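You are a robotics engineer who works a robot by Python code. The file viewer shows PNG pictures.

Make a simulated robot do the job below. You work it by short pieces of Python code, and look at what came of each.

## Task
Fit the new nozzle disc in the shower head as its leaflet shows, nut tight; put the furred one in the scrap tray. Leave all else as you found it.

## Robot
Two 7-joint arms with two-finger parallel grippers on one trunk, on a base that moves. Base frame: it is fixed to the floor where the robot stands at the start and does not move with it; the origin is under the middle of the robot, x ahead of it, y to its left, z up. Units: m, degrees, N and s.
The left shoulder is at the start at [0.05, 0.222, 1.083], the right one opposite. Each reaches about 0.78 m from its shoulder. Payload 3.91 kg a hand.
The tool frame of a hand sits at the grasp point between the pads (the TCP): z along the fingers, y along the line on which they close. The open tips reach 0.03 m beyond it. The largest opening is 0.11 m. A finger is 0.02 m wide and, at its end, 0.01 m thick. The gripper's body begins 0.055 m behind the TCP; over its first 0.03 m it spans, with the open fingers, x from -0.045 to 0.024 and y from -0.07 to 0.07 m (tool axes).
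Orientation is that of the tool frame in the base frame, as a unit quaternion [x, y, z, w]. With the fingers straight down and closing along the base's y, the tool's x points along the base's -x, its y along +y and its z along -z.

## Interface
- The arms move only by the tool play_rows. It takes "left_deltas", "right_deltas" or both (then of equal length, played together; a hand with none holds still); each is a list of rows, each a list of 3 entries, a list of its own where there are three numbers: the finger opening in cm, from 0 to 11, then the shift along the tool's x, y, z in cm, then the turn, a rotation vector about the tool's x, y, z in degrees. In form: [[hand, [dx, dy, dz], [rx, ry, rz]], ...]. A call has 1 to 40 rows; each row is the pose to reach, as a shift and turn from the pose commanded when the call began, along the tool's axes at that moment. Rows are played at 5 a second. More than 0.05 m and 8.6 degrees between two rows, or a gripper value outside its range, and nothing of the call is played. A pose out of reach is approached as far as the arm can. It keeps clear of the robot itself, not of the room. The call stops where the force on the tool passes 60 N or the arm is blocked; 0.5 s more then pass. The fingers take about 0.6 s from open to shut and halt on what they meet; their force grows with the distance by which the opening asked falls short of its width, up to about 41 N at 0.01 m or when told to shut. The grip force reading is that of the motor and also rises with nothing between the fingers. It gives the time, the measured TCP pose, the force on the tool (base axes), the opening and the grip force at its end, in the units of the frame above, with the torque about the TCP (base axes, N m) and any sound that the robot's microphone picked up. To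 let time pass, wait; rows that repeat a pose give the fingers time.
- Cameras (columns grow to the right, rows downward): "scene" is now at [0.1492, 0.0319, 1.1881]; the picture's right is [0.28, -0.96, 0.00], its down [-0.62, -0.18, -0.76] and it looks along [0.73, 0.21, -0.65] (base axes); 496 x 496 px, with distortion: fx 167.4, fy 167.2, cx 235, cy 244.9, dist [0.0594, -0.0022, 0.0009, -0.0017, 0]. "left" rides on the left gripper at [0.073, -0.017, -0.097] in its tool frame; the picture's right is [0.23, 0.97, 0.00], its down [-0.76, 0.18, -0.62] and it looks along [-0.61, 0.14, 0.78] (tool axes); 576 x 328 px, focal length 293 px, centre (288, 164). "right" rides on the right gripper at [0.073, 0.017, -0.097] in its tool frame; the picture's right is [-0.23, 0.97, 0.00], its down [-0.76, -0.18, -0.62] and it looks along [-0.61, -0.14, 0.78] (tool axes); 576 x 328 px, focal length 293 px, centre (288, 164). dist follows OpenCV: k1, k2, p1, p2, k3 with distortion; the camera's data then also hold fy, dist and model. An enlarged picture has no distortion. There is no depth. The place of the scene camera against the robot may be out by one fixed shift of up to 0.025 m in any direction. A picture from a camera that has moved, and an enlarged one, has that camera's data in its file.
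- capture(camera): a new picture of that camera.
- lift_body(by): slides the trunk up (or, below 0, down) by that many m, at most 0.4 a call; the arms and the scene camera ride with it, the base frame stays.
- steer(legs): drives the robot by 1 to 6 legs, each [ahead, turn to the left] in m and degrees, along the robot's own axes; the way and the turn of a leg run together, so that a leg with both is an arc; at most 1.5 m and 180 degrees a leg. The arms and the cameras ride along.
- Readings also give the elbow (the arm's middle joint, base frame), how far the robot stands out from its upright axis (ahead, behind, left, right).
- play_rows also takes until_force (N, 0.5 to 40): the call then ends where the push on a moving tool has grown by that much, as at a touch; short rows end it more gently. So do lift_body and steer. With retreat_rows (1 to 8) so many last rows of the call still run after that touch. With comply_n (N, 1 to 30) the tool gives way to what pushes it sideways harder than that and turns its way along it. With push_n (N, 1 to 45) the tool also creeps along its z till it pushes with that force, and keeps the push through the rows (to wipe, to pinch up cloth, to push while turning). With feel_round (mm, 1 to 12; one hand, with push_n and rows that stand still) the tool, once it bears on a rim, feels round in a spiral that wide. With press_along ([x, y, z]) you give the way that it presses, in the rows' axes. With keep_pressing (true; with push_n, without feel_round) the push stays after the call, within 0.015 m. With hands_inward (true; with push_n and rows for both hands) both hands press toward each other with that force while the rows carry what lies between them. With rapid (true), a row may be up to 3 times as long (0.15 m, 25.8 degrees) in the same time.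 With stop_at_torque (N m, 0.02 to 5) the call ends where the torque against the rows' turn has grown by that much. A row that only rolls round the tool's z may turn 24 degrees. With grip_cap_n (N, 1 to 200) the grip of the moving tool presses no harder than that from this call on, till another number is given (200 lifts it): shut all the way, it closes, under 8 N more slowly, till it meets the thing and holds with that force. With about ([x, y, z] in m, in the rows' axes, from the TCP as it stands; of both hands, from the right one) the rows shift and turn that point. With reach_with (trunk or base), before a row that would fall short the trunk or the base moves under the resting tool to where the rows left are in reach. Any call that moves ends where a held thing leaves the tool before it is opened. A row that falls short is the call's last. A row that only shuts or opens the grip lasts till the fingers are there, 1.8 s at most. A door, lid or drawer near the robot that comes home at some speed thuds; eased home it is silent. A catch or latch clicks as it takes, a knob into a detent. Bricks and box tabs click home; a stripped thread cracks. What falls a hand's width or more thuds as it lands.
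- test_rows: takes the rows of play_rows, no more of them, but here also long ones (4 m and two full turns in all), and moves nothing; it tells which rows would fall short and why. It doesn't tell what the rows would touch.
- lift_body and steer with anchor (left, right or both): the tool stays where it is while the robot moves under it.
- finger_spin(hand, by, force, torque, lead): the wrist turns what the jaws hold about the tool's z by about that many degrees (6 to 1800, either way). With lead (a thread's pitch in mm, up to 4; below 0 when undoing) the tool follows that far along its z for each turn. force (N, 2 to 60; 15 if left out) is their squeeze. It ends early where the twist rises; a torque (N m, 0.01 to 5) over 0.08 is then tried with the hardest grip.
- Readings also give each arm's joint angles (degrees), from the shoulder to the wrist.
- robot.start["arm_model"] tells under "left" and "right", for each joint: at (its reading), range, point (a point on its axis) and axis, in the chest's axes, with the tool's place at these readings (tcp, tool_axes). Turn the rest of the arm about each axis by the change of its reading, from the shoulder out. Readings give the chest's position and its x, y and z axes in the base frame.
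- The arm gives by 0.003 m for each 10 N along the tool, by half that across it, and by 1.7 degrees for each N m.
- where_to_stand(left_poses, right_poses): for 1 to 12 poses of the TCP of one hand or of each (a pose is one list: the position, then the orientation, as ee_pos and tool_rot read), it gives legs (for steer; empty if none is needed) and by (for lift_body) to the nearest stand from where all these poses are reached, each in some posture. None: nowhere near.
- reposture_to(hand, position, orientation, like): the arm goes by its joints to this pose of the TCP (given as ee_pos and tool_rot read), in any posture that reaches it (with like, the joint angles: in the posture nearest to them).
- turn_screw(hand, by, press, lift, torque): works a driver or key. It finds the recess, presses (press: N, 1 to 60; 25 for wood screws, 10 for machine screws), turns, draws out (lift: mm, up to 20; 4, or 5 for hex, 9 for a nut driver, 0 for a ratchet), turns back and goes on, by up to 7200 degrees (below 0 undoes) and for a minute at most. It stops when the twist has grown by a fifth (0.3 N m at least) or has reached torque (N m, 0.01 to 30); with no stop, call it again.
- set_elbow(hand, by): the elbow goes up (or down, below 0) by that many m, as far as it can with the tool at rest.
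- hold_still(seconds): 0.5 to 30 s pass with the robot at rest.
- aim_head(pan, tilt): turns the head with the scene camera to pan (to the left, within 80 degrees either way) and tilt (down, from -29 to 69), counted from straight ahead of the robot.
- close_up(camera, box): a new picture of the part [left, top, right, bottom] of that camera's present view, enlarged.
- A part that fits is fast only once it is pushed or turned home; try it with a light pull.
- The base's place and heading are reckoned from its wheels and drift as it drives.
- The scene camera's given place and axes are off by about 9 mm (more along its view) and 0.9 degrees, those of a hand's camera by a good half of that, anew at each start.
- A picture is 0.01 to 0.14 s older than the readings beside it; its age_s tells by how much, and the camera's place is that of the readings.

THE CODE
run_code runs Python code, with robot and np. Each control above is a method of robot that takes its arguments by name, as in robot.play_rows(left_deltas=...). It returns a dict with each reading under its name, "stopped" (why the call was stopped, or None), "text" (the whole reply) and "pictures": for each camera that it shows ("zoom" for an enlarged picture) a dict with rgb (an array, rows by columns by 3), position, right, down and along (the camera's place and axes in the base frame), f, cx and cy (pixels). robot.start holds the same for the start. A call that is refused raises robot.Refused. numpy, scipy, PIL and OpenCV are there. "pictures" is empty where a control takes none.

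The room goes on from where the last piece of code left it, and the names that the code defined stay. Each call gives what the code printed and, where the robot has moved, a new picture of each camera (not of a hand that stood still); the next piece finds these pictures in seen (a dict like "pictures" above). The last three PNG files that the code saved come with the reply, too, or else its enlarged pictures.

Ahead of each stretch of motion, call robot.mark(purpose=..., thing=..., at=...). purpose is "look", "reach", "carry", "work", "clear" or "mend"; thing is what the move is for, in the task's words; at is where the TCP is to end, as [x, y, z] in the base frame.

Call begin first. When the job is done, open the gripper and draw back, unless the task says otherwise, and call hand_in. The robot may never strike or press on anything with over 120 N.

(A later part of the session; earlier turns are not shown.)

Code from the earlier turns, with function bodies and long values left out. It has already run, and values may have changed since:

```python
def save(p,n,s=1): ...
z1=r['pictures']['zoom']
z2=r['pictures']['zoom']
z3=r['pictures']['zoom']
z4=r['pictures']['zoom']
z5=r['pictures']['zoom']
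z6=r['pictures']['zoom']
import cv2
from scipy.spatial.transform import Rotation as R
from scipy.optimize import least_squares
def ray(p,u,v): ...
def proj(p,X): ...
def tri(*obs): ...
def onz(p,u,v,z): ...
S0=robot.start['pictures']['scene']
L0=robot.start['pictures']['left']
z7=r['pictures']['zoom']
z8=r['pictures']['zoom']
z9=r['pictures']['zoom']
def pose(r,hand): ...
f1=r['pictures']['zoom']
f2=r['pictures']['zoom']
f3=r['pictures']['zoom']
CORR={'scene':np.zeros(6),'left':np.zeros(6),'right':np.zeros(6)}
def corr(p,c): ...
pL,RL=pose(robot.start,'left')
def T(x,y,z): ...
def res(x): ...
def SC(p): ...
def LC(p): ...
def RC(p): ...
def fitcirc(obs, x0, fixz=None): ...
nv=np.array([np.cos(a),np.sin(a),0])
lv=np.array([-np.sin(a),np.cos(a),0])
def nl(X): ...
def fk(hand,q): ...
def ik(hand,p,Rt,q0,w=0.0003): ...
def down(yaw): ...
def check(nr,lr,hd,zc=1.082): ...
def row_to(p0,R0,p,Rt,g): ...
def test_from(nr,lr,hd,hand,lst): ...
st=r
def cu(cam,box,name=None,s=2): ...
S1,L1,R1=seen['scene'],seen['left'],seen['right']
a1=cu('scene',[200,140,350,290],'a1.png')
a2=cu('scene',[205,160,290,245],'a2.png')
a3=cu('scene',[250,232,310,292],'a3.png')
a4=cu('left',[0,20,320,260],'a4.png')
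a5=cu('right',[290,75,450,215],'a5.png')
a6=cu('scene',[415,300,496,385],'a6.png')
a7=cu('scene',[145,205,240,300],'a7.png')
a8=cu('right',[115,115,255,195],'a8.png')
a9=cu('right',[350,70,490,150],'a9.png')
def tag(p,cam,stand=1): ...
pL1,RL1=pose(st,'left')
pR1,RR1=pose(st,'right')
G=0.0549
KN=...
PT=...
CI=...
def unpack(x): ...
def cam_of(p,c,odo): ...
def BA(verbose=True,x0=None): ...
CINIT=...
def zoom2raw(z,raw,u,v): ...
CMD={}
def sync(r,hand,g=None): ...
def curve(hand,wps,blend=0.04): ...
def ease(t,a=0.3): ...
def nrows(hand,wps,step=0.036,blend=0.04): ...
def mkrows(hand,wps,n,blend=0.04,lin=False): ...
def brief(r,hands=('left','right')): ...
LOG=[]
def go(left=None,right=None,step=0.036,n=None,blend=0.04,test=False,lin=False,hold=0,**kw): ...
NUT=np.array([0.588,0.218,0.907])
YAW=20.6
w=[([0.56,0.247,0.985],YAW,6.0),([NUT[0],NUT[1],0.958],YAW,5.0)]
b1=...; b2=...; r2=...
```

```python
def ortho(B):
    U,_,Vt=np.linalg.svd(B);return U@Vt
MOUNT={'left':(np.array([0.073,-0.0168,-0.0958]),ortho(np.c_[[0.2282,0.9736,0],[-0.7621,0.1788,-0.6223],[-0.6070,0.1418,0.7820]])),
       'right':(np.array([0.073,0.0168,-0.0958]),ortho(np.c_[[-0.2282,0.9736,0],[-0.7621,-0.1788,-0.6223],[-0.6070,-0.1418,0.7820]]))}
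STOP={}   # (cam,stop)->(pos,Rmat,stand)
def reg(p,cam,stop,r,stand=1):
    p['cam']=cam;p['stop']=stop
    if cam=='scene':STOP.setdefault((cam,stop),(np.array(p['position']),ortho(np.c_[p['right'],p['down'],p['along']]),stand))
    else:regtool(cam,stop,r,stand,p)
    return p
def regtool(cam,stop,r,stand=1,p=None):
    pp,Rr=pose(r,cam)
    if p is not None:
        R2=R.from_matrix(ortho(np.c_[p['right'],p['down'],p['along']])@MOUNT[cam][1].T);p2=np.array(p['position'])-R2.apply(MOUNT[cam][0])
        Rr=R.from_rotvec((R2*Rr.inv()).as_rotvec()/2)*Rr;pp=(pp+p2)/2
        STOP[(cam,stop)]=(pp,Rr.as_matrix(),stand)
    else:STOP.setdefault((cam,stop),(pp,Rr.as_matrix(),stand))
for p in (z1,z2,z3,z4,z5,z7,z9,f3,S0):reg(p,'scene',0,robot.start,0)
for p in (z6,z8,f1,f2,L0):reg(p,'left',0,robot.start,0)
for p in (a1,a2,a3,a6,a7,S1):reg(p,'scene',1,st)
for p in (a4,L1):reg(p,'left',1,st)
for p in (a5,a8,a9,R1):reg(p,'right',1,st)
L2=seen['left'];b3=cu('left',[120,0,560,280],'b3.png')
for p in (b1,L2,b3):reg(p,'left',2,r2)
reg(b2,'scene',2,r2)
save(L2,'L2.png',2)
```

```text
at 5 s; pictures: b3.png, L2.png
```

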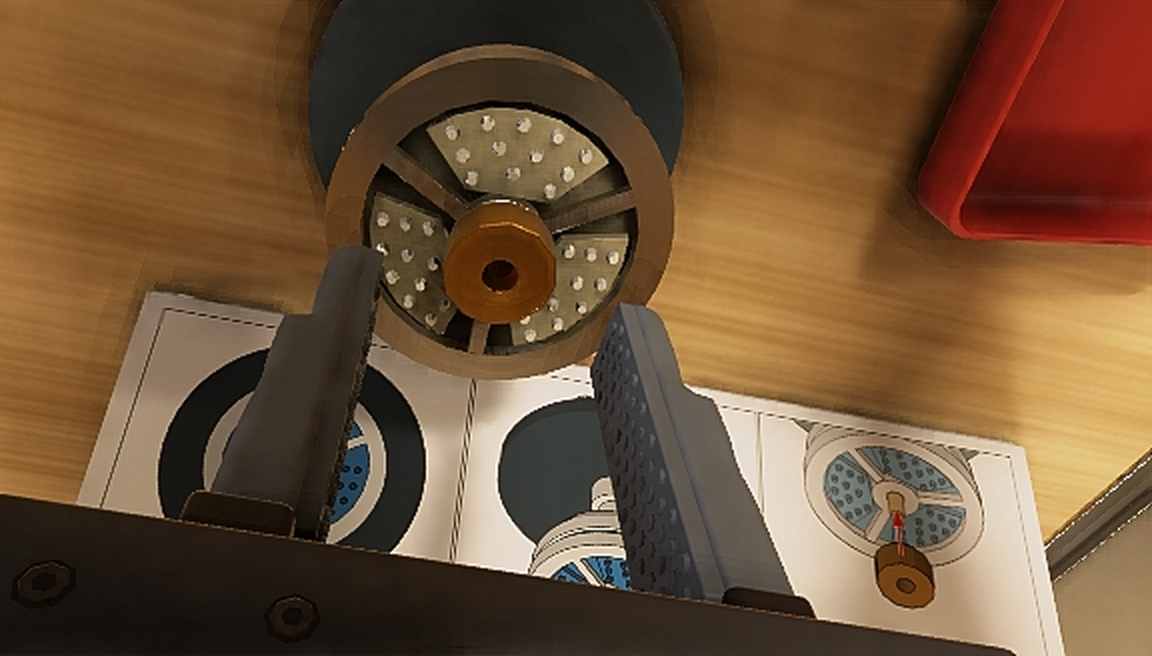

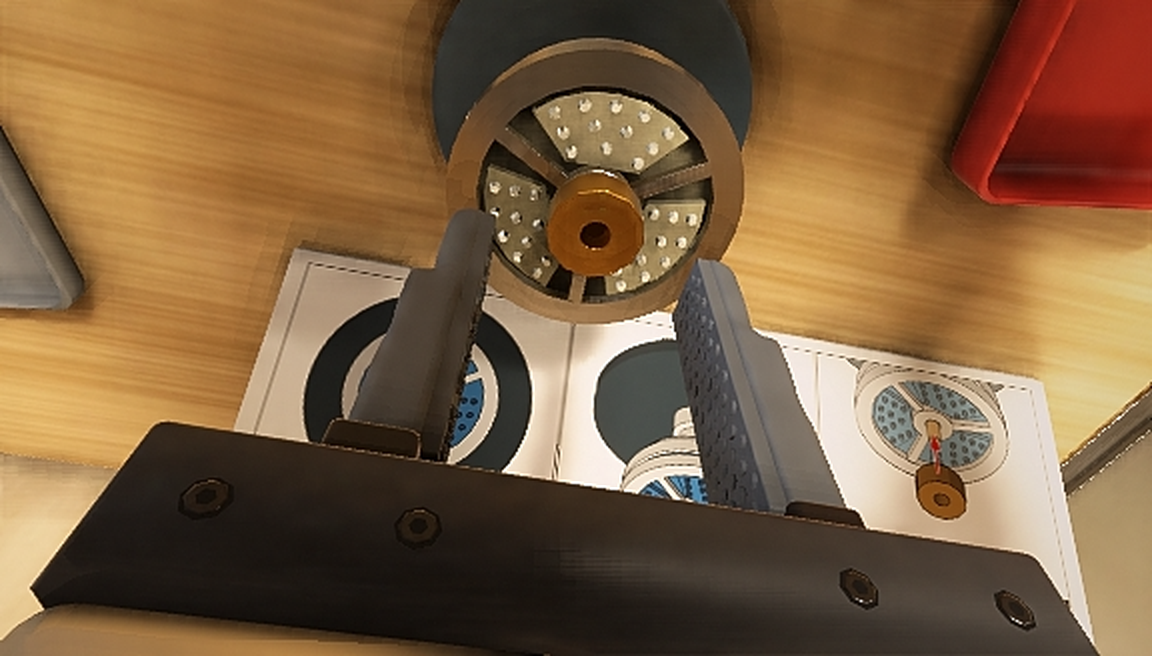

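```python
# KN: (pic,u,v,hand,stop,sx,y)
KN=[(f1,618,157,'left',0,1,-G),(f1,615,436,'left',0,-1,-G),(f2,434,129,'left',0,1,G),(f2,301,362,'left',0,-1,G),
(z5,277,848,'left',0,1,G),(z5,342,780,'left',0,-1,G),(z5,862,972,'left',0,1,-G),
(a7,199,330,'left',1,1,G),(a7,245,284,'left',1,-1,G),(a7,628,423,'left',1,1,-G),
(a8,568,138,'right',1,1,-G),(a8,691,366,'right',1,-1,-G),(a9,461,137,'right',1,1,G),(a9,455,423,'right',1,-1,G),
(b1,364,188,'left',2,1,-.025),(b1,873,299,'left',2,1,.025),(b1,809,444,'left',2,-1,.025),(b2,366,448,'left',2,1,.025),(b2,657,504,'left',2,1,-.025)]
# bolts: (pic,u,v,hand,stop,which,sign)
BO=[(L2,206,498,'left',2,1,-1),(L2,418,527,'left',2,0,-1),(L2,858,588,'left',2,0,1),(L2,1014,610,'left',2,1,1),
(z5,549,463,'left',0,0,-1),(z5,682,485,'left',0,1,-1),(z5,241,415,'left',0,0,1),(a7,396,47,'left',1,0,-1),(a7,497,64,'left',1,1,-1),
(b2,455,16,'left',2,0,1),(b2,796,65,'left',2,0,-1),(b2,943,85,'left',2,1,-1),
(R1,173,583,'right',1,1,-1),(R1,334,562,'right',1,0,-1),(R1,794,504,'right',1,0,1),(R1,1016,475,'right',1,1,1)]
PT={'nut':[(z9,471,221),(a3,559,174),(b1,615,241),(b2,483,520)],
'lf4':[(z5,338,628),(z6,1013,500),(a7,802,250),(a4,663,569),(b3,896,501)],
'lf4n':[(z5,324,490),(a7,815,144),(b3,905,585)],
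'lfA':[(z9,711,116),(a3,810,37),(z4,721,882),(a1,662,617)],
'lfBR':[(z1,892,686),(a1,779,750),(b2,942,686),(b3,163,308)],
'lfTR':[(z1,890,60),(a1,945,132)],'lf3':[(z4,702,317),(a1,729,300)],'lf2':[(z4,214,322),(a2,724,256)],
'lfx':[(z5,588,729),(z6,802,425),(a7,974,369),(a4,526,475),(b3,760,412)],
'lfBL':[(z5,110,748),(a4,817,518),(b3,1012,456)],
'disc':[(z3,486,490),(a5,467,426),(a6,577,421)],
'P':[(z7,560,555),(z8,545,178),(a7,628,887)],'S':[(z7,328,603),(z8,762,104),(a7,428,874)],
'spk1':[(a3,742,351),(b2,641,670),(b3,389,148)],'spk2':[(a3,337,287),(b2,291,616),(b1,909,92),(b3,636,206)],
'cornerL':[(f3,49,583),(S1,127*2,299*2)],'cornerR':[(f3,952,532),(R1,82*2,124*2)]}
CI={'ring':[(z9,[(737,305),(700,230),(600,190),(380,187),(280,225),(300,424),(480,455),(620,428),(700,378)]),
 (a3,[(268,220),(330,125),(480,91),(650,122),(770,200),(820,310),(760,410),(600,442),(440,408),(320,330)]),
 (b3,[(325,225),(375,105),(500,58),(620,95),(675,210),(650,295),(560,370),(500,378),(410,355)])],
'nutc':[(b1,[(494,210),(520,160),(580,131),(640,129),(700,152),(735,205),(728,270),(692,320),(630,343),(560,333),(512,285)])],
'base':[(z9,[(834,690),(800,590),(700,520),(260,535)]),(a3,[(110,530),(170,410),(260,365),(790,545),(820,630)]),(b3,[(311,140),(680,140)])],
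'disc':[(a5,[(329,430),(400,326),(500,310),(580,345),(607,410),(560,495),(450,529),(360,495)]),(a6,[(281,265),(370,208),(560,252),(760,390),(890,550),(900,635),(800,671),(600,607),(400,460)])]}
CINIT['nutc']=[0.588,0.218,0.907,0.014]
SAME={'ring':('nut',2),'base':('nut',2),'nutc':('nut',3),'disc':('disc',3)}
MC={'left':np.zeros(6),'right':np.zeros(6),'scene':CORR['scene'].copy()}
SOL={}
def rv(v):
    return cv2.Rodrigues(np.asarray(v,float))[0]
def stop_pose(key,nu,odo):
    p,Rm,stand=STOP[key];d=nu.get(key,np.zeros(6));p=p+d[:3];Rm=rv(d[3:])@Rm
    if stand==0:
        Rz=rv([0,0,odo[2]]);p=Rz@p+[odo[0],odo[1],0];Rm=Rz@Rm
    return p,Rm
def campose(cam,p,Rm,mc):
    if cam!='scene':p,Rm=p+Rm@MOUNT[cam][0],Rm@MOUNT[cam][1]
    return p+Rm@mc[cam][:3],Rm@rv(mc[cam][3:])
def withpose(p,pos,B):
    q={k:p[k] for k in('f','cx','cy','fy','dist') if k in p};q['position']=pos;q['right'],q['down'],q['along']=B.T;return q
def CAM(p):
    return withpose(p,*campose(p['cam'],*stop_pose((p['cam'],p['stop']),SOL['nu'],SOL['odo']),MC))
def TOOLCAM(p,hand): return withpose(p,*campose(hand,np.zeros(3),np.eye(3),MC))
def BA(show=None):
    pn=list(PT);cn=list(CI);sn=list(STOP)
    blocks=[('mc',k,MC[k]) for k in MC]+[('odo',0,SOL.get('odo',np.zeros(3))),('fin',0,SOL.get('fin',np.array([0.0095,0,0.]))),('bolt',0,SOL.get('bolt',np.array([0.024,0.025,0.045,-0.062])))]
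    SOL.setdefault('nu',{});SOL.setdefault('odo',np.zeros(3))
    blocks+=[('nu',k,SOL['nu'].get(k,np.zeros(6))) for k in sn]
    blocks+=[('P',n,tri(*[(CAM(p),u/2,v/2) for p,u,v in PT[n]])[0]) for n in pn]+[('C',n,np.array(CINIT[n],float)) for n in cn]
    off=np.cumsum([0]+[len(b[2]) for b in blocks])
    def un(x):
        D={}
        for (a_,k,_),i,j in zip(blocks,off[:-1],off[1:]):D.setdefault(a_,{})[k]=x[i:j]
        return D
    def res(x,lab=None):
        D=un(x);odo=D['odo'][0];w,dz,dy=D['fin'][0];bo=D['bolt'][0];o=[]
        SP={k:stop_pose(k,D['nu'],odo) for k in sn};CP={k:campose(k[0],*SP[k],D['mc']) for k in sn}
        def cm(p):return withpose(p,*CP[(p['cam'],p['stop'])])
        def add(n,v):
            v=np.ravel(v);o.append(v)
            if lab is not None:lab.append((n,np.round(v,1)))
        def sig(p): return max(0.0008,1.0/p['f'])
        for p,u,v,h,k,sx,y in KN:
            pp,Rm=SP[(h,k)];add(('kn',u),(proj(cm(p),pp+Rm@[sx*w,y+np.sign(y)*dy,0.03+dz])[0]-[u/2,v/2])/p['f']/0.0015)
        for p,u,v,h,k,i,sg in BO:
            pp,Rm=SP[(h,k)];add(('bo',u),(proj(cm(p),pp+Rm@[bo[0],sg*bo[1+i],bo[3]])[0]-[u/2,v/2])/p['f']/sig(p))
        for n in pn:
            for p,u,v in PT[n]:add((n,u),(proj(cm(p),D['P'][n])[0]-[u/2,v/2])/p['f']/sig(p))
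        for n in cn:
            cx,cy,z,rr=D['C'][n]
            for p,pts in CI[n]:
                q=cm(p);uv=np.array(pts)/2;d=q['along']+np.outer((uv[:,0]-q['cx'])/q['f'],q['right'])+np.outer((uv[:,1]-q['cy'])/q['f'],q['down'])
                X=q['position']+d*((z-q['position'][2])/d[:,2:3]);add('c'+n,(np.hypot(X[:,0]-cx,X[:,1]-cy)-rr)/0.0006)
            if n in SAME:k,m=SAME[n];add('ax'+n,(D['C'][n][:m]-D['P'][k][:m])/0.0003)
        mc=D['mc'];add('prior',np.r_[mc['scene'][:3]/0.018,mc['scene'][3:]/0.009,mc['left'][:3]/0.003,mc['left'][3:]/0.005,mc['right'][:3]/0.003,mc['right'][3:]/0.005,odo/[0.004,0.004,0.008],(w-0.01)/0.001,dz/0.001,dy/0.0005])
        for k in sn:add(('nu',k),D['nu'][k]/([0.0007]*3+[0.004]*3 if k[0]=='scene' else [0.0006]*3+[0.002]*3))
        return np.concatenate(o)
    s=least_squares(res,np.concatenate([b[2] for b in blocks]),loss='soft_l1',f_scale=2,x_scale=0.001,max_nfev=25)
    D=un(s.x);sd=un(np.sqrt(np.diag(np.linalg.inv(s.jac.T@s.jac))))
    for k in MC:MC[k]=D['mc'][k].copy()
    SOL.update(nu=D['nu'],odo=D['odo'][0],fin=D['fin'][0],bolt=D['bolt'][0],P=D['P'],C=D['C'])
    print('cost',round(s.cost,1),len(s.fun),len(s.x),MC,'odo',SOL['odo'],'fin',SOL['fin'],'bolt',SOL['bolt'])
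    for n in pn:
        if show is None or n in show:print(n,D['P'][n],'nl',nl(D['P'][n]),'sd',sd['P'][n])
    for n in cn:print('circ',n,D['C'][n])
    lab=[];res(s.x,lab)
    for n,v in lab:
        if np.abs(v).max()>2.5:print('big',n,v)
BA()
pp,Rm=stop_pose(('left',2),SOL['nu'],SOL['odo']);print('tool',pp,'nut in tool',Rm.T@(SOL['P']['nut']-pp))
```

```text
cost 72.3 321 137 {'left': array([-0.0031, -0.0039, -0.006 ,  0.0057, -0.0038, -0.0072]), 'right': array([-0.0025, -0.001 , -0.0041, -0.0001,  0.0021, -0.0063]), 'scene': array([-0.0152,  0.0049, -0.0134,  0.0074, -0.0068, -0.0156])} odo [-0.0025 -0.001  -0.0024] fin [0.0096 0.0004 0.0008] bolt [ 0.0228  0.0251  0.0458 -0.0633]
nut [0.5863 0.2185 0.9087] nl [ 0.6256 -0.0039  0.9087] sd [0.0007 0.0006 0.0013]
lf4 [0.6121 0.4623 0.836 ] nl [0.7364 0.2148 0.836 ] sd [0.0014 0.0014 0.0017]
lf4n [0.6303 0.4704 0.8683] nl [0.7563 0.2159 0.8683] sd [0.0017 0.0018 0.0018]
lfA [0.7267 0.2179 0.8563] nl [ 0.7567 -0.0543  0.8563] sd [0.0052 0.0015 0.0034]
lfBR [0.7229 0.1437 0.8099] nl [ 0.7268 -0.1224  0.8099] sd [0.003  0.0009 0.0028]
lfTR [0.8656 0.1923 1.0617] nl [ 0.8775 -0.1276  1.0617] sd [0.0184 0.0032 0.0039]
lf3 [0.8151 0.2518 0.9856] nl [ 0.8514 -0.0541  0.9856] sd [0.0151 0.0045 0.005 ]
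lf2 [0.7571 0.377  0.9885] nl [0.8416 0.0836 0.9885] sd [0.0132 0.0069 0.0048]
lfx [0.6215 0.3933 0.8096] nl [0.7206 0.147  0.8096] sd [0.0014 0.0011 0.0017]
lfBL [0.5716 0.5173 0.8093] nl [0.718  0.2806 0.8093] sd [0.0014 0.0017 0.0018]
disc [ 0.6425 -0.1545  0.8129] nl [ 0.5458 -0.3726  0.8129] sd [0.0015 0.0009 0.0019]
P [0.3896 0.3289 0.8176] nl [0.481  0.1691 0.8176] sd [0.0011 0.0013 0.0021]
S [0.3612 0.3725 0.8168] nl [0.4699 0.2199 0.8168] sd [0.0011 0.0015 0.0021]
spk1 [0.5795 0.1814 0.8957] nl [ 0.6061 -0.0362  0.8957] sd [0.001  0.0007 0.0015]
spk2 [0.5589 0.2417 0.8905] nl [0.6083 0.0275 0.8905] sd [0.0007 0.0007 0.0013]
cornerL [0.2583 0.4906 0.7875] nl [0.4157 0.3668 0.7875] sd [0.0031 0.0125 0.0123]
cornerR [ 0.6321 -0.5013  0.8001] nl [ 0.4129 -0.6931  0.8001] sd [0.0055 0.0058 0.0068]
circ ring [0.5861 0.2183 0.892  0.045 ]
circ nutc [0.5862 0.2184 0.9087 0.0138]
circ base [0.5863 0.2187 0.8118 0.0649]
circ disc [ 0.6426 -0.1545  0.813   0.0403]
big ('lfBR', 892) [-2.9  0.4]
big cring [-0.1  2.9  0.3  0.1 -0.   0.2  0.3 -0.1 -1.1]
big cdisc [-0.4  2.7  0.5 -0.7 -0.9  1.5  0.9 -1.2]
big cdisc [ 1.  -0.2  1.3 -2.4 -0.8  0.9  0.5 -0.5 -2.6]
big ('nu', ('scene', 0)) [-2.9 -0.8  0.1 -0.1  0.1  0.1]
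tool [0.5872 0.217  0.9572] nut in tool [0.0003 0.0019 0.0484]
at 5 s; pictures: none, as the robot has not moved
```

```python
AX=SOL['P']['nut'].copy()
def ang(p,u,v,z,c=None):
    c=AX if c is None else c
    X=onz(CAM(p),u/2,v/2,z);d=X[:2]-c[:2];return round(float(np.degrees(np.arctan2(d[1],d[0]))),1),round(float(np.hypot(*d)),4)
print([ang(b1,u,v,AX[2]) for u,v in[(494,208),(525,160),(578,131),(641,129),(700,153),(735,207),(729,270),(692,320),(630,343),(562,333),(513,285)]])
def zat(p,u,v,rad,c=None,far=False):
    c=AX if c is None else c
    o,d=ray(CAM(p),u/2,v/2);a_=d[:2]@d[:2];b_=2*d[:2]@(o[:2]-c[:2]);c_=(o[:2]-c[:2])@(o[:2]-c[:2])-rad**2
    t=(-b_+(1 if far else -1)*np.sqrt(b_*b_-4*a_*c_))/2/a_;return round(float(o[2]+t*d[2]),4)
print('nut top/bottom',zat(a3,548,226,0.0136),zat(a3,543,286,0.0136),zat(b1,612,129,0.0136),zat(b1,612,82,0.0136))
print('ring top/bottom, bowl top',[zat(a3,u,v,0.045) for u,v in[(520,434),(515,475),(513,488)]],zat(b3,500,58,0.045),zat(b3,500,44,0.045))
print('base',zat(a3,430,848,0.065),zat(a3,425,895,0.065))
print('spokes',ang(b1,566,408,0.8905),ang(b1,905,73,0.8905),ang(b3,384,157,0.8905))
print('pad corners',[ang(b1,u,v,0.888) for u,v in[(348,63),(490,366),(641,390),(890,163)]],[ang(b3,u,v,0.888) for u,v in[(427,130),(608,164)]])
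```

```text
[(-72.2, 0.0141), (-100.2, 0.0139), (-128.0, 0.0138), (-156.3, 0.0136), (174.1, 0.0138), (141.7, 0.0137), (107.7, 0.0135), (74.9, 0.0139), (42.2, 0.0138), (8.0, 0.0138), (-29.1, 0.013)]
nut top/bottom 0.9083 0.8959 0.9092 0.8971
ring top/bottom, bowl top [0.8916, 0.8828, 0.8799] 0.893 0.8796
base 0.8136 0.8011
spokes (25.0, 0.0366) (143.6, 0.0358) (-94.0, 0.036)
pad corners [(-76.8, 0.0337), (6.5, 0.0349), (41.4, 0.0351), (122.9, 0.0341)] [(-113.4, 0.033), (160.5, 0.033)]
at 5 s; pictures: none, as the robot has not moved
```

```python
tgt=CMD['left'][0]+(AX+[0,0,0.020]-pp);print(tgt)
robot.mark(purpose='reach',thing='nut',at=list(map(float,tgt)))
r3=go(left=[(tgt,YAW,3.8)],n=4)
c1=reg(cu('left',[210,80,390,210],'c1.png'),'left',3,r3);c2=reg(cu('scene',[255,220,315,280],'c2.png'),'scene',3,r3)
```

```text
[0.5871 0.2195 0.9296]
t 6.0 stopped: None
left [0.5855 0.219  0.9286] rpy [-0.11  0.02 20.62] cmd [0.5871 0.2195 0.9296] F [1.1, 0.2, -1.6] M [0.04, 0.02, 0.01] w 0.0379 gf 0.2 q [90.5, 10.6, -83.5, 70.0, 88.2, -96.3, 59.4]
  > left joints allow a turn about the tool's z of: [230.0, -110.0]
  base [0.1187, 0.0196, 20.4] chest [0.1161, 0.0225, 1.0821]
at 6 s; pictures: scene, left, c1.png, c2.png
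```

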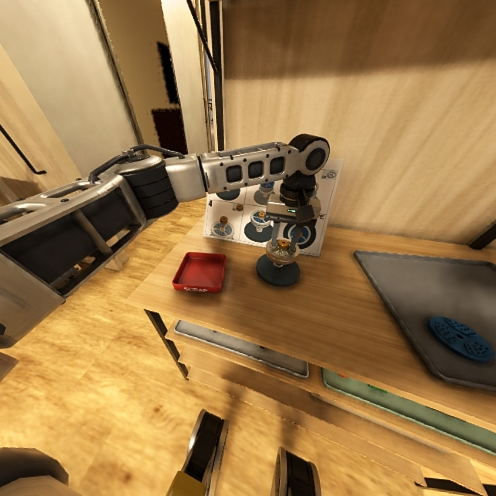

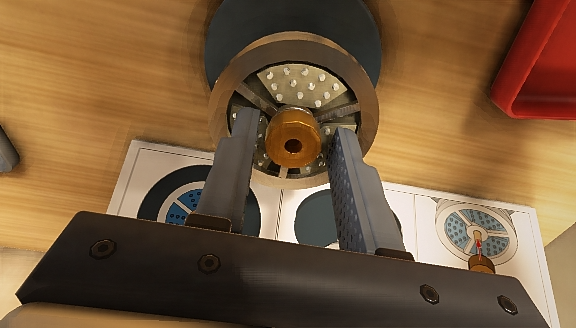

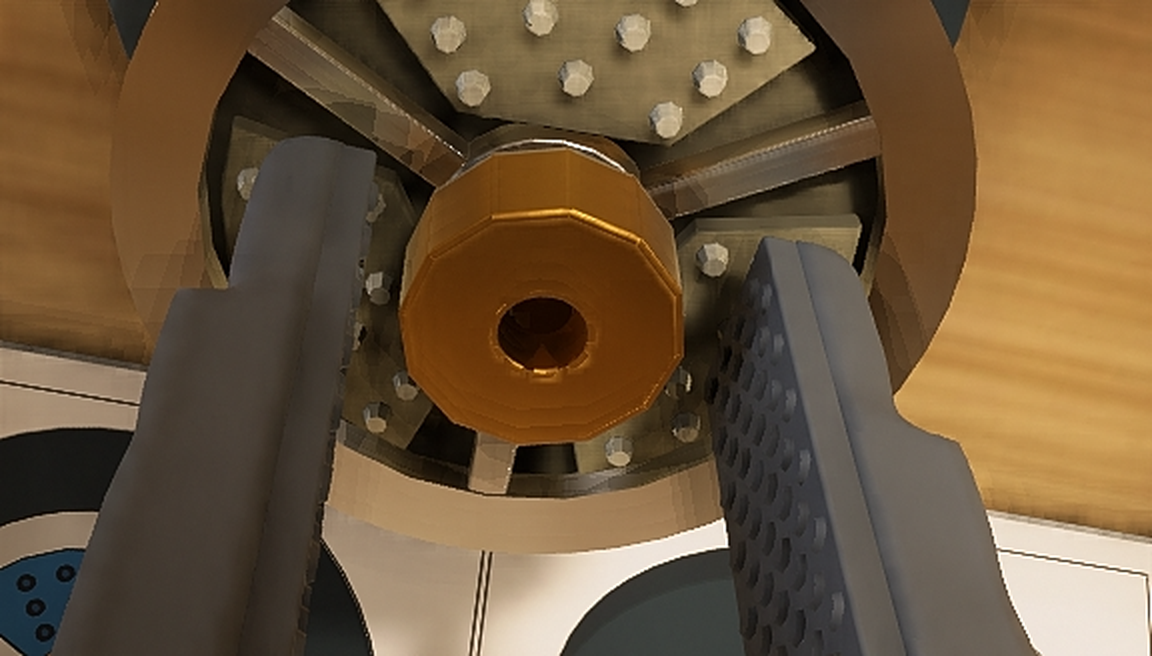

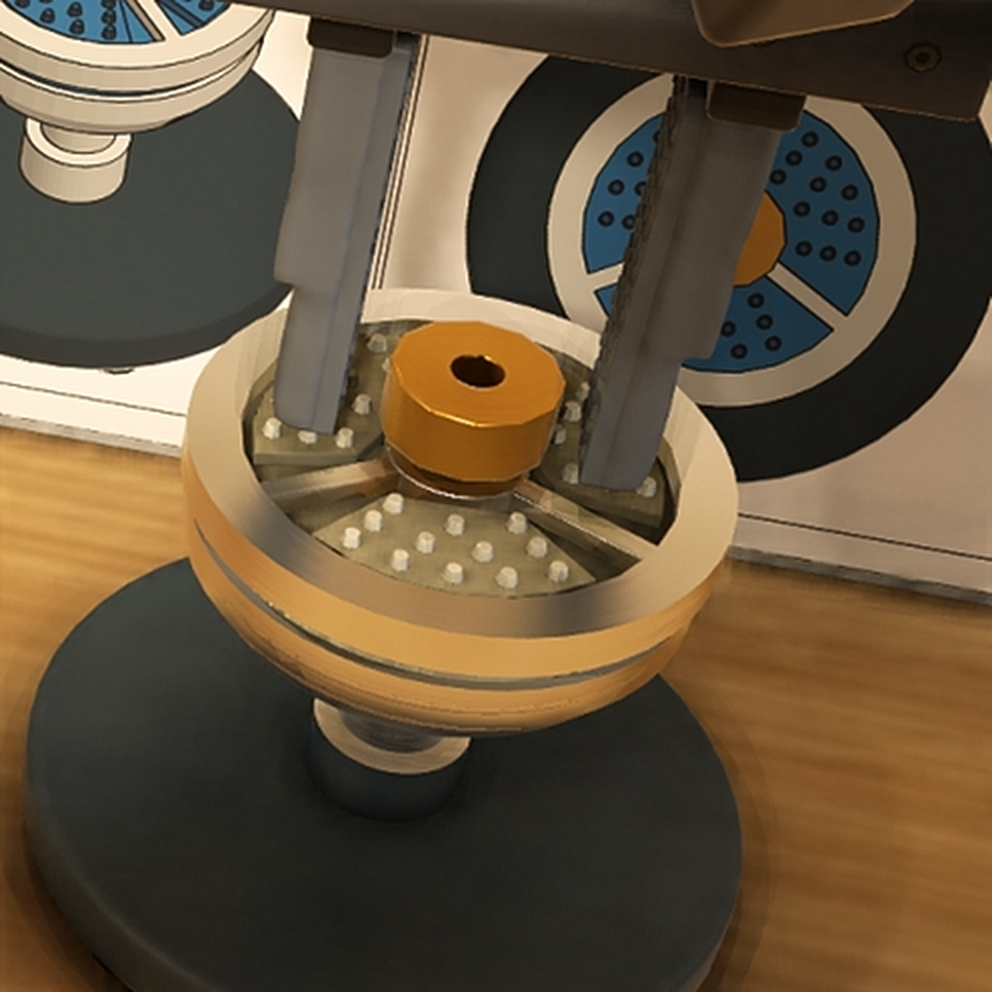

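```python
KN+=[(c1,376,151,'left',3,1,-.01895),(c1,765,237,'left',3,1,.01895),(c2,333,432,'left',3,1,.01895),(c2,582,483,'left',3,1,-.01895)]
BO+=[(c2,922,58,'left',3,1,-1)]
PT['nut']+=[(c1,543,335),(c2,477,370)]
PT['spk2']+=[(c1,879,156),(c2,262,487)];PT['spk1']=[(a3,742,351),(b2,641,670),(c2,657,547),(b3,380,164),(c1,249,50)]
CI['ring']+=[(c1,[(112,190),(140,60),(975,220),(950,70),(930,360),(540,553),(400,530),(680,532)])]
CI['nutc']+=[(c1,[(404,313),(438,255),(495,218),(570,214),(640,243),(681,298),(681,356),(648,408),(590,440),(515,444),(450,420),(415,372)])]
BA(show=['nut','spk1','spk2'])
pp,Rm=stop_pose(('left',3),SOL['nu'],SOL['odo']);print('tool',pp,'nut in tool',Rm.T@(SOL['P']['nut']-pp))
AX=SOL['P']['nut'].copy()
```

```text
cost 81.6 375 149 {'left': array([-0.0031, -0.0039, -0.0061,  0.0053, -0.004 , -0.0077]), 'right': array([-0.0026, -0.001 , -0.0043, -0.0006,  0.0023, -0.0062]), 'scene': array([-0.0154,  0.0048, -0.0136,  0.0081, -0.007 , -0.0157])} odo [-0.0024 -0.0008 -0.0025] fin [0.0096 0.0004 0.0008] bolt [ 0.0229  0.0251  0.0458 -0.0634]
nut [0.5863 0.2187 0.9089] nl [ 0.6258 -0.0038  0.9089] sd [0.0006 0.0005 0.0012]
spk1 [0.585  0.1827 0.8912] nl [ 0.6117 -0.0369  0.8912] sd [0.0007 0.0005 0.0013]
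spk2 [0.559  0.2417 0.8906] nl [0.6084 0.0274 0.8906] sd [0.0005 0.0005 0.0012]
circ ring [0.5862 0.2186 0.8921 0.045 ]
circ nutc [0.5863 0.2187 0.909  0.0137]
circ base [0.5864 0.2188 0.812  0.0649]
circ disc [ 0.6427 -0.1543  0.8131  0.0404]
big ('lfBR', 892) [-2.9  0.5]
big cring [ 0.   3.   0.4  0.1 -0.   0.3  0.4 -0.  -1. ]
big cdisc [-0.4  2.7  0.6 -0.7 -0.9  1.5  0.9 -1.2]
big cdisc [ 0.9 -0.2  1.3 -2.4 -0.8  0.9  0.5 -0.5 -2.6]
big ('nu', ('scene', 0)) [-2.9 -0.9 -0.  -0.2  0.2  0.1]
tool [0.5858 0.2192 0.9288] nut in tool [-0.0003 -0.0006  0.0199]
at 6 s; pictures: none, as the robot has not moved
```

```python
robot.mark(purpose='work',thing='nut',at=list(map(float,CMD['left'][0])))
p=CMD['left'][0]+CMD['left'][1].apply([-0.0002,-0.0005,0])
r=robot.play_rows(left_deltas=[[0,[-0.02,-0.05,0],[0,0,0]]]*6);CMD['left'][0]=p;CMD['left'][2]=0;brief(r,['left'])
r4=go(left=[(p,YAW+6,0)],n=3,lin=True,stop_at_torque=0.8)
d1=reg(cu('left',[210,80,390,210],'d1.png'),'left',4,r4);d2=reg(cu('scene',[250,230,310,290],'d2.png'),'scene',4,r4)
```

```text
t 7.6 stopped: None
left [0.5857 0.2194 0.9286] rpy [-0.23  0.04 20.51] cmd [0.5874 0.2191 0.9296] F [1.6, -1.8, -0.2] M [0.0, -0.05, -0.06] w 0.027 gf 41.0 q [90.4, 10.5, -83.5, 70.0, 88.2, -96.2, 59.4]
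  > left joints allow a turn about the tool's z of: [230.0, -110.0]
  base [0.1187, 0.0196, 20.4] chest [0.1163, 0.0223, 1.0821]
t 8.5 stopped: None
left [0.5857 0.2194 0.9286] rpy [-0.11  0.03 26.35] cmd [0.5874 0.2191 0.9296] F [-1.9, -1.6, 0.5] M [-0.04, -0.03, -0.07] w 0.027 gf 40.9 q [90.3, 10.4, -83.2, 69.8, 88.0, -96.4, 65.0]
  > left joints allow a turn about the tool's z of: [230.0, -110.0]
  base [0.1186, 0.0196, 20.4] chest [0.1159, 0.0224, 1.0821]
at 8 s; pictures: scene, left, d1.png, d2.png
```

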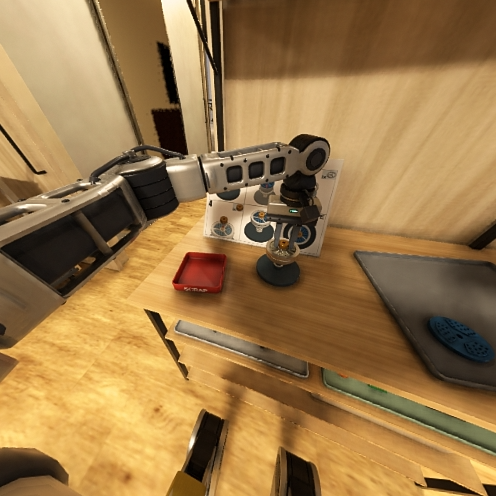

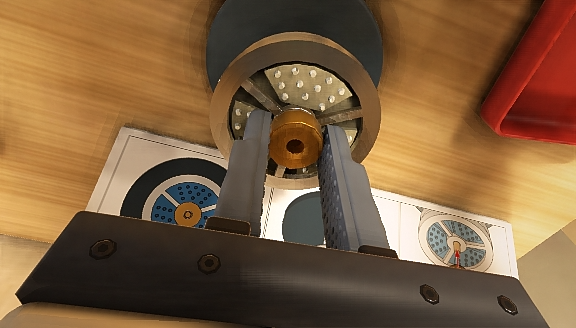

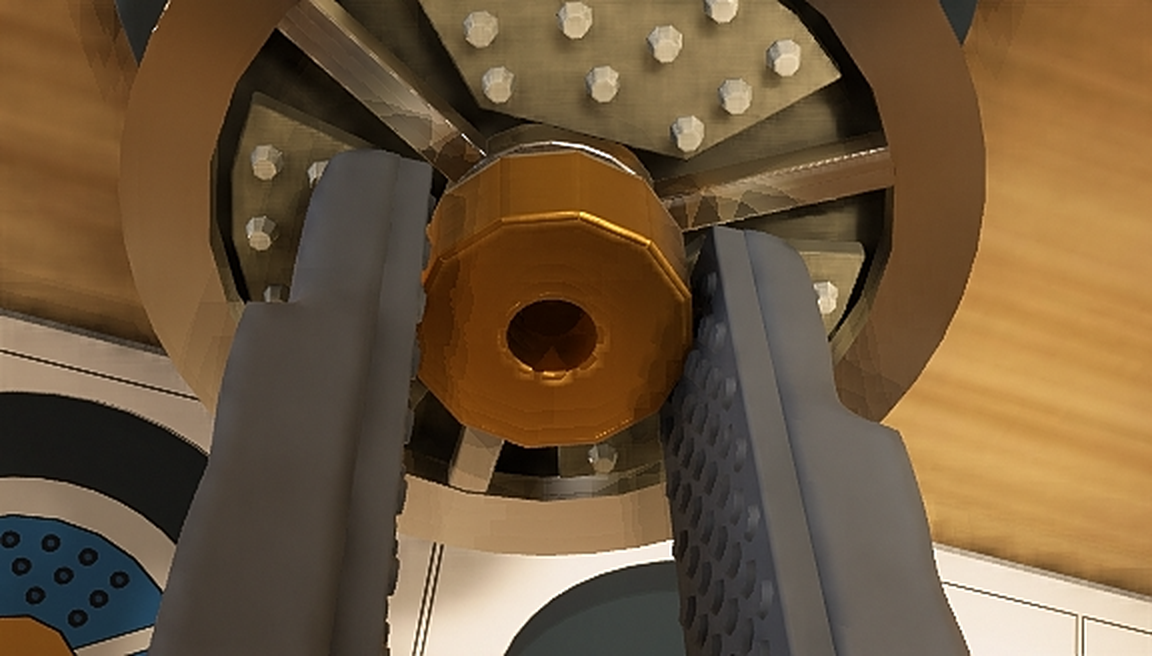

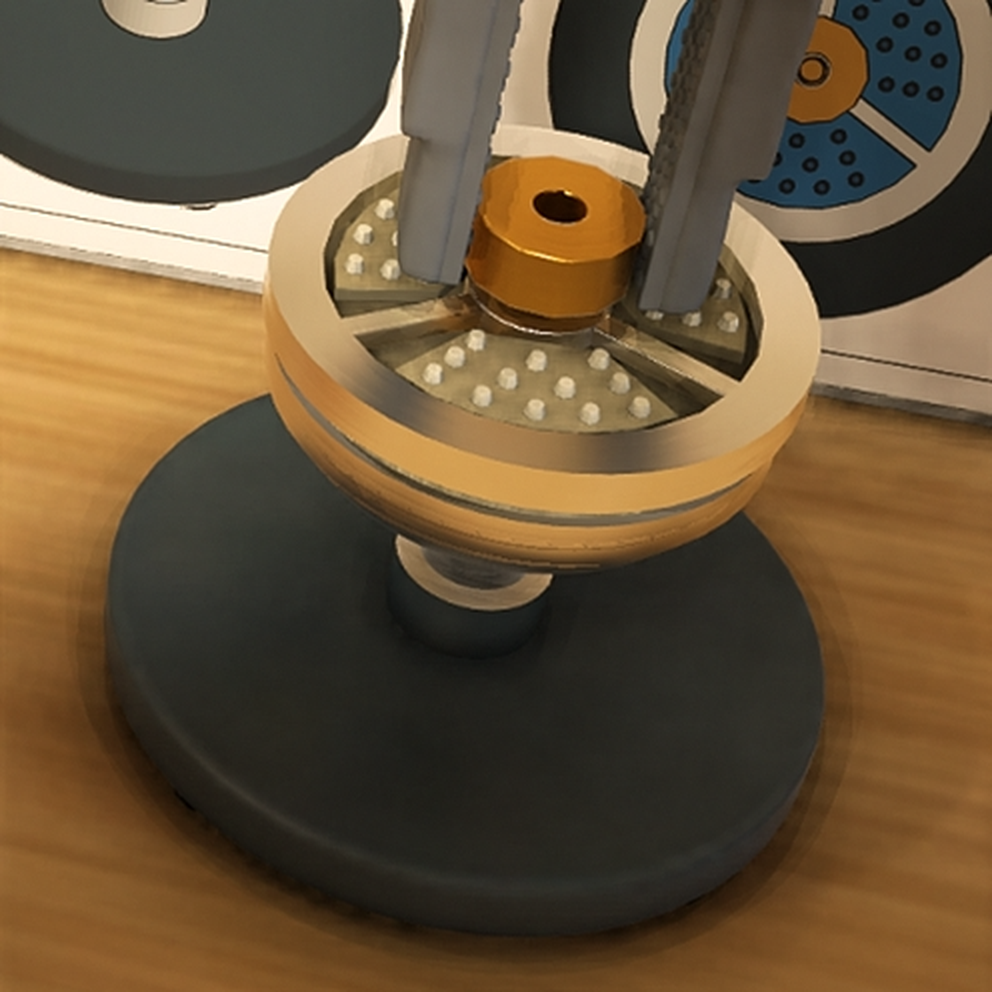

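```python
robot.mark(purpose='work',thing='nut',at=[0.587,0.219,0.932])
r5=robot.finger_spin(hand='left',by=-720,force=15,lead=-1.25);sync(r5,'left',r5['left_grip_width']*100);brief(r5,['left'])
e1=reg(cu('left',[210,80,390,210],'e1.png'),'left',5,r5);e2=reg(cu('scene',[250,230,310,290],'e2.png'),'scene',5,r5)
```

```text
t 63.0 stopped: None
left [0.5848 0.2192 0.9302] rpy [-0.3  -0.28 27.18] cmd [0.5848 0.2192 0.9302] F [-0.5, 0.4, -1.1] M [0.04, -0.01, 0.02] w 0.0422 gf 0.1 q [75.1, 5.2, -57.1, 70.4, 63.5, -112.5, 62.0]
  > fingers rolled: -720.0
  > strokes: 6
  base [0.1187, 0.0196, 20.4] chest [0.1162, 0.0225, 1.0819]
at 63 s; pictures: scene, left, e1.png, e2.png
```

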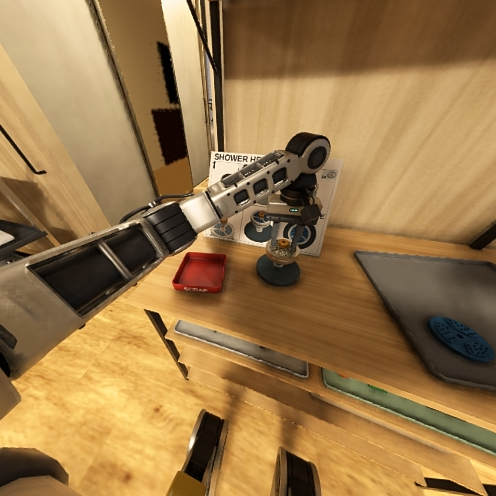

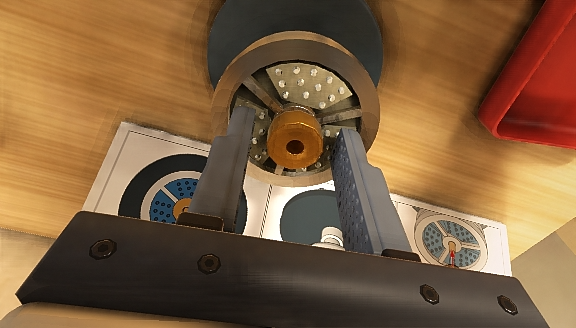

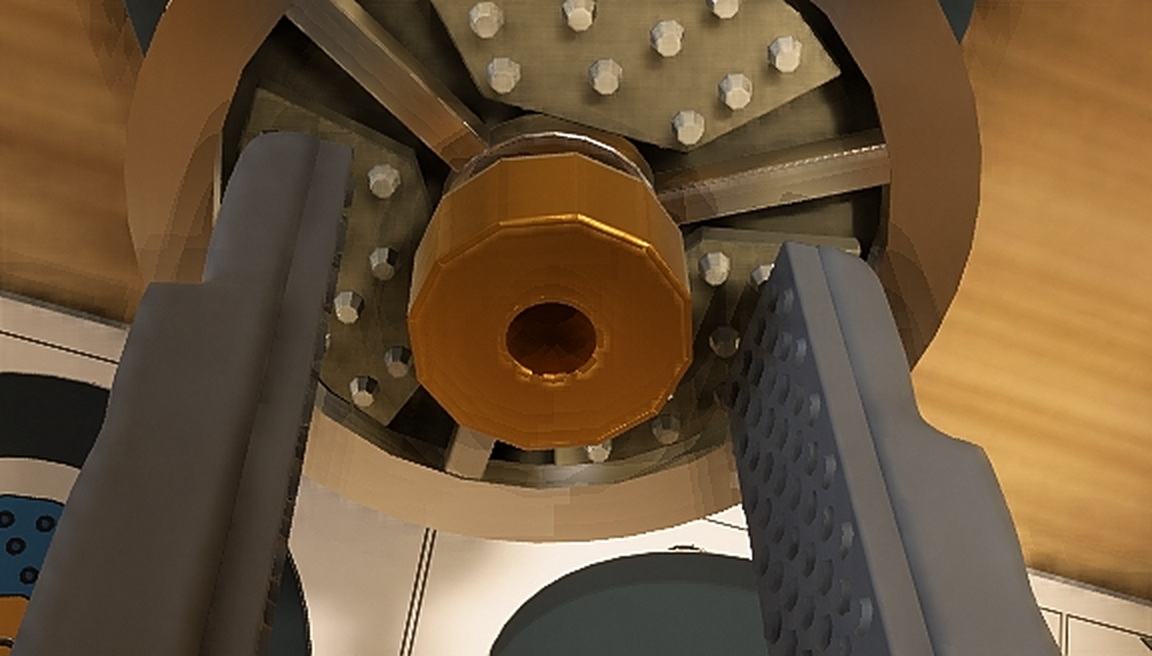

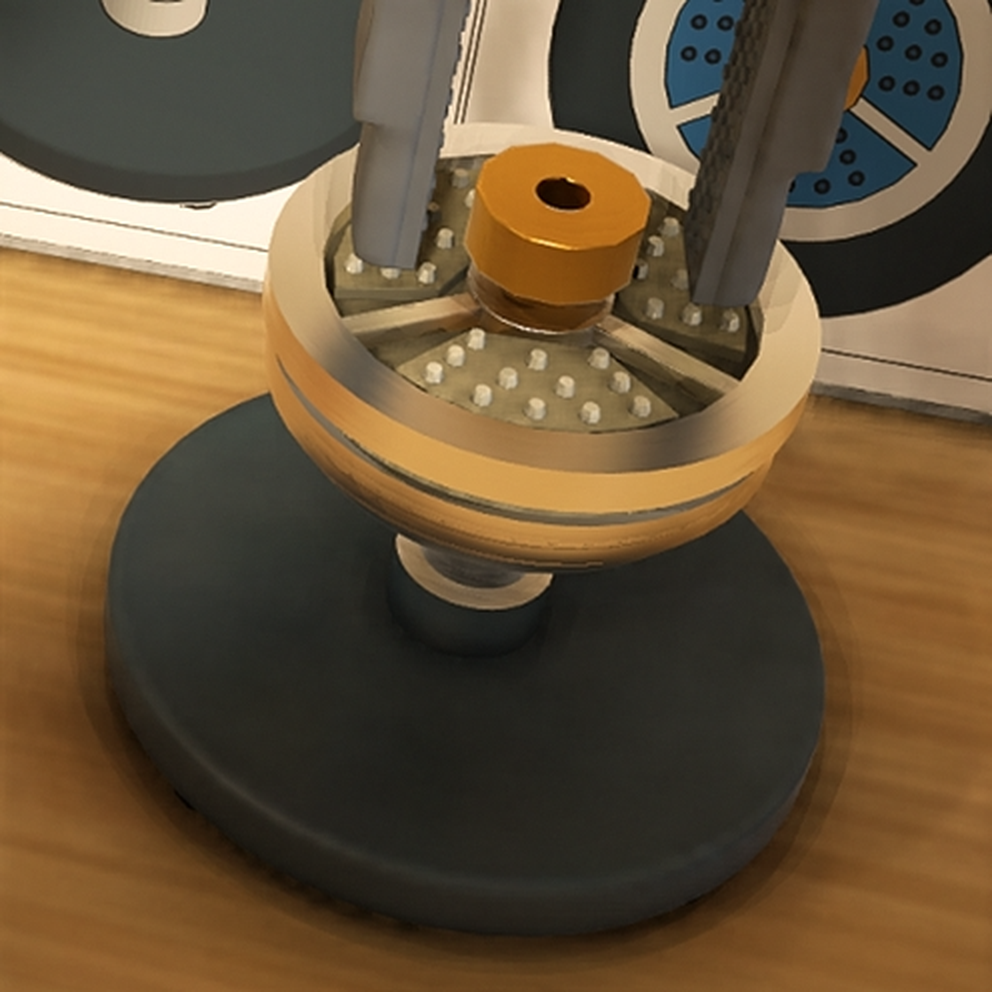

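```python
robot.mark(purpose='work',thing='nut',at=[0.586,0.219,0.937])
r6=robot.finger_spin(hand='left',by=-1800,force=15,lead=-1.25);sync(r6,'left',r6['left_grip_width']*100);brief(r6,['left'])
g1=reg(cu('left',[210,80,390,210],'g1.png'),'left',6,r6);g2=reg(cu('scene',[250,225,310,285],'g2.png'),'scene',6,r6)
```

```text
t 132.0 stopped: it has come off its thread and is still held
left [0.5849 0.2189 0.9375] rpy [ -0.61  -0.1  117.74] cmd [0.5849 0.2189 0.9375] F [0.7, -0.3, -0.5] M [0.01, 0.01, 0.02] w 0.0272 gf 11.8 q [76.7, 5.4, -58.3, 70.5, 65.0, -112.6, 153.2]
  > fingers rolled: -990.0
  > strokes: 7
  > stopped: it has come off its thread and is still held
  base [0.1187, 0.0196, 20.4] chest [0.1162, 0.0226, 1.0817]
at 132 s; pictures: scene, left, g1.png, g2.png
```

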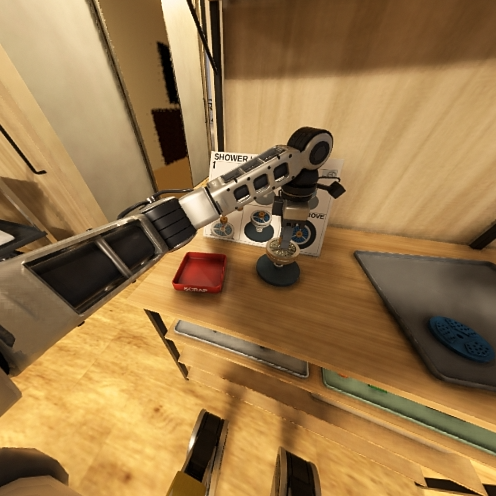

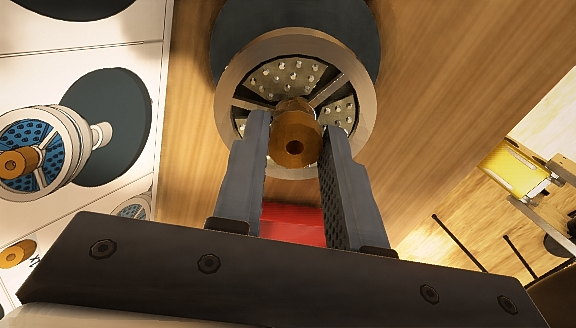

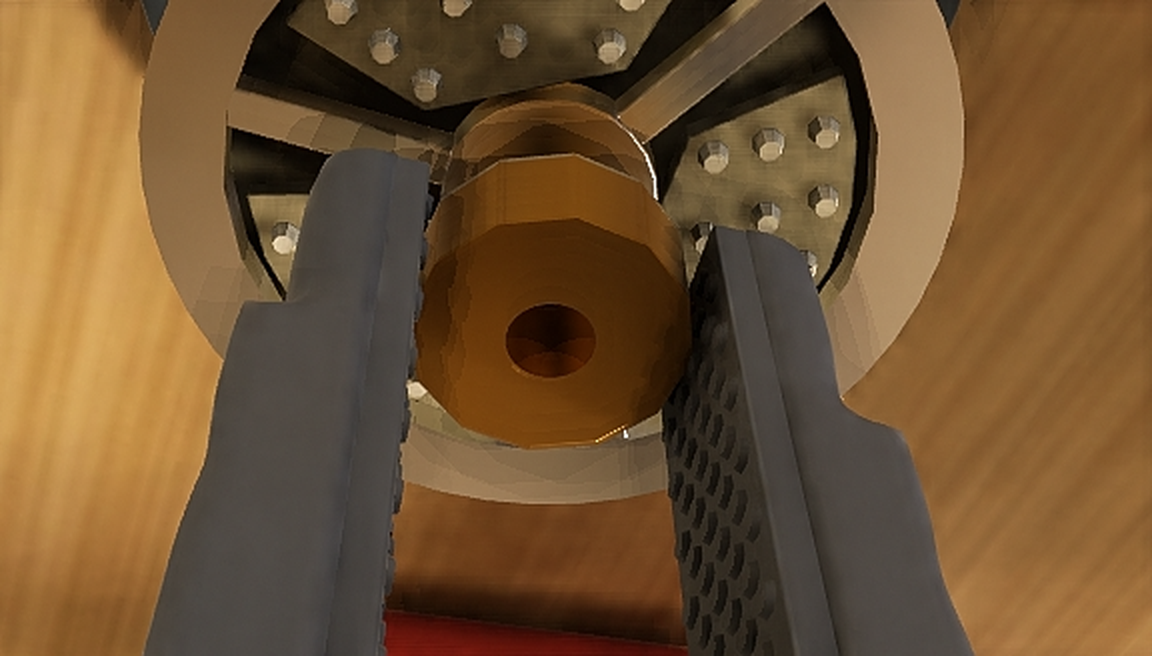

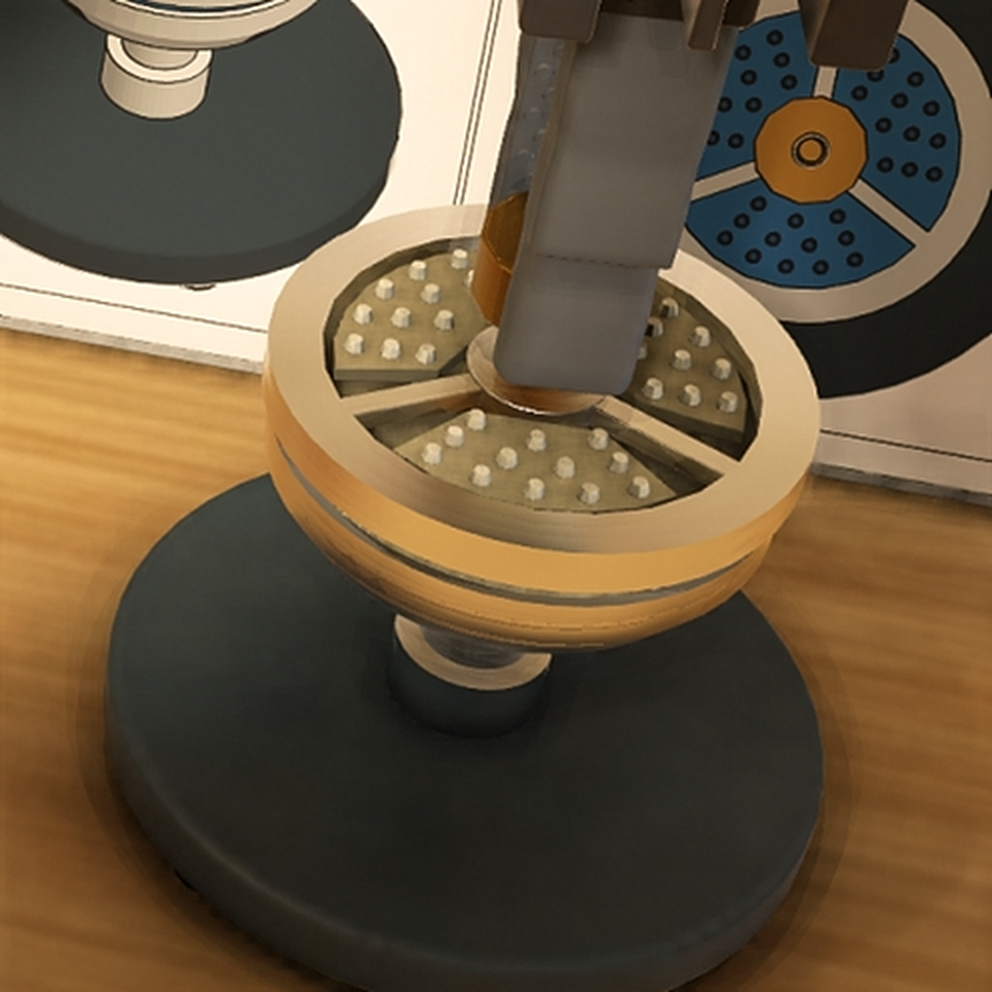

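```python
def W(n,l,z): return nv*n+lv*l+np.array([0,0,z])
NUTOFF=pose(r6,'left')
p0=CMD['left'][0];A=W(0.662,0.19,0.843)
w=[(p0+[0,0,0.032],117.7,0),(W(0.655,0.13,0.955),50,0),(W(0.662,0.19,0.90),YAW,0),(A,YAW,0)]
CMD['left'][2]=0
if 'every row' in go(left=w,test=True,blend=0.018):
    robot.mark(purpose='carry',thing='nut',at=list(map(float,W(0.662,0.19,0.832))))
    r7=go(left=w,blend=0.018,grip_cap_n=20)
    h1=reg(cu('left',[210,80,390,210],'h1.png'),'left',7,r7);h2=reg(cu('scene',[255,230,311,286],'h2.png'),'scene',7,r7)
```

```text
22 every row is in reach
t 135.2 stopped: stopped in row 14 (left hand): the held thing left the tool; the commanded pose is now the measured one
left [0.5692 0.3424 0.9599] rpy [ 0.21  0.15 54.87] cmd [0.5692 0.3424 0.9599] F [0.1, 0.0, -0.1] M [-0.03, 0.01, 0.0] w 0.0085 gf 0.0 q [89.0, 24.9, -74.5, 71.9, 84.4, -104.1, 80.5]
  > left joints allow a turn about the tool's z of: [250.0, -90.0]
  > heard: thud
  > stopped in row 14 (left hand): the held thing left the tool; the commanded pose is now the measured one
  base [0.1187, 0.0196, 20.4] chest [0.1175, 0.0216, 1.0799]
at 135 s; pictures: scene, left, h1.png, h2.png
```

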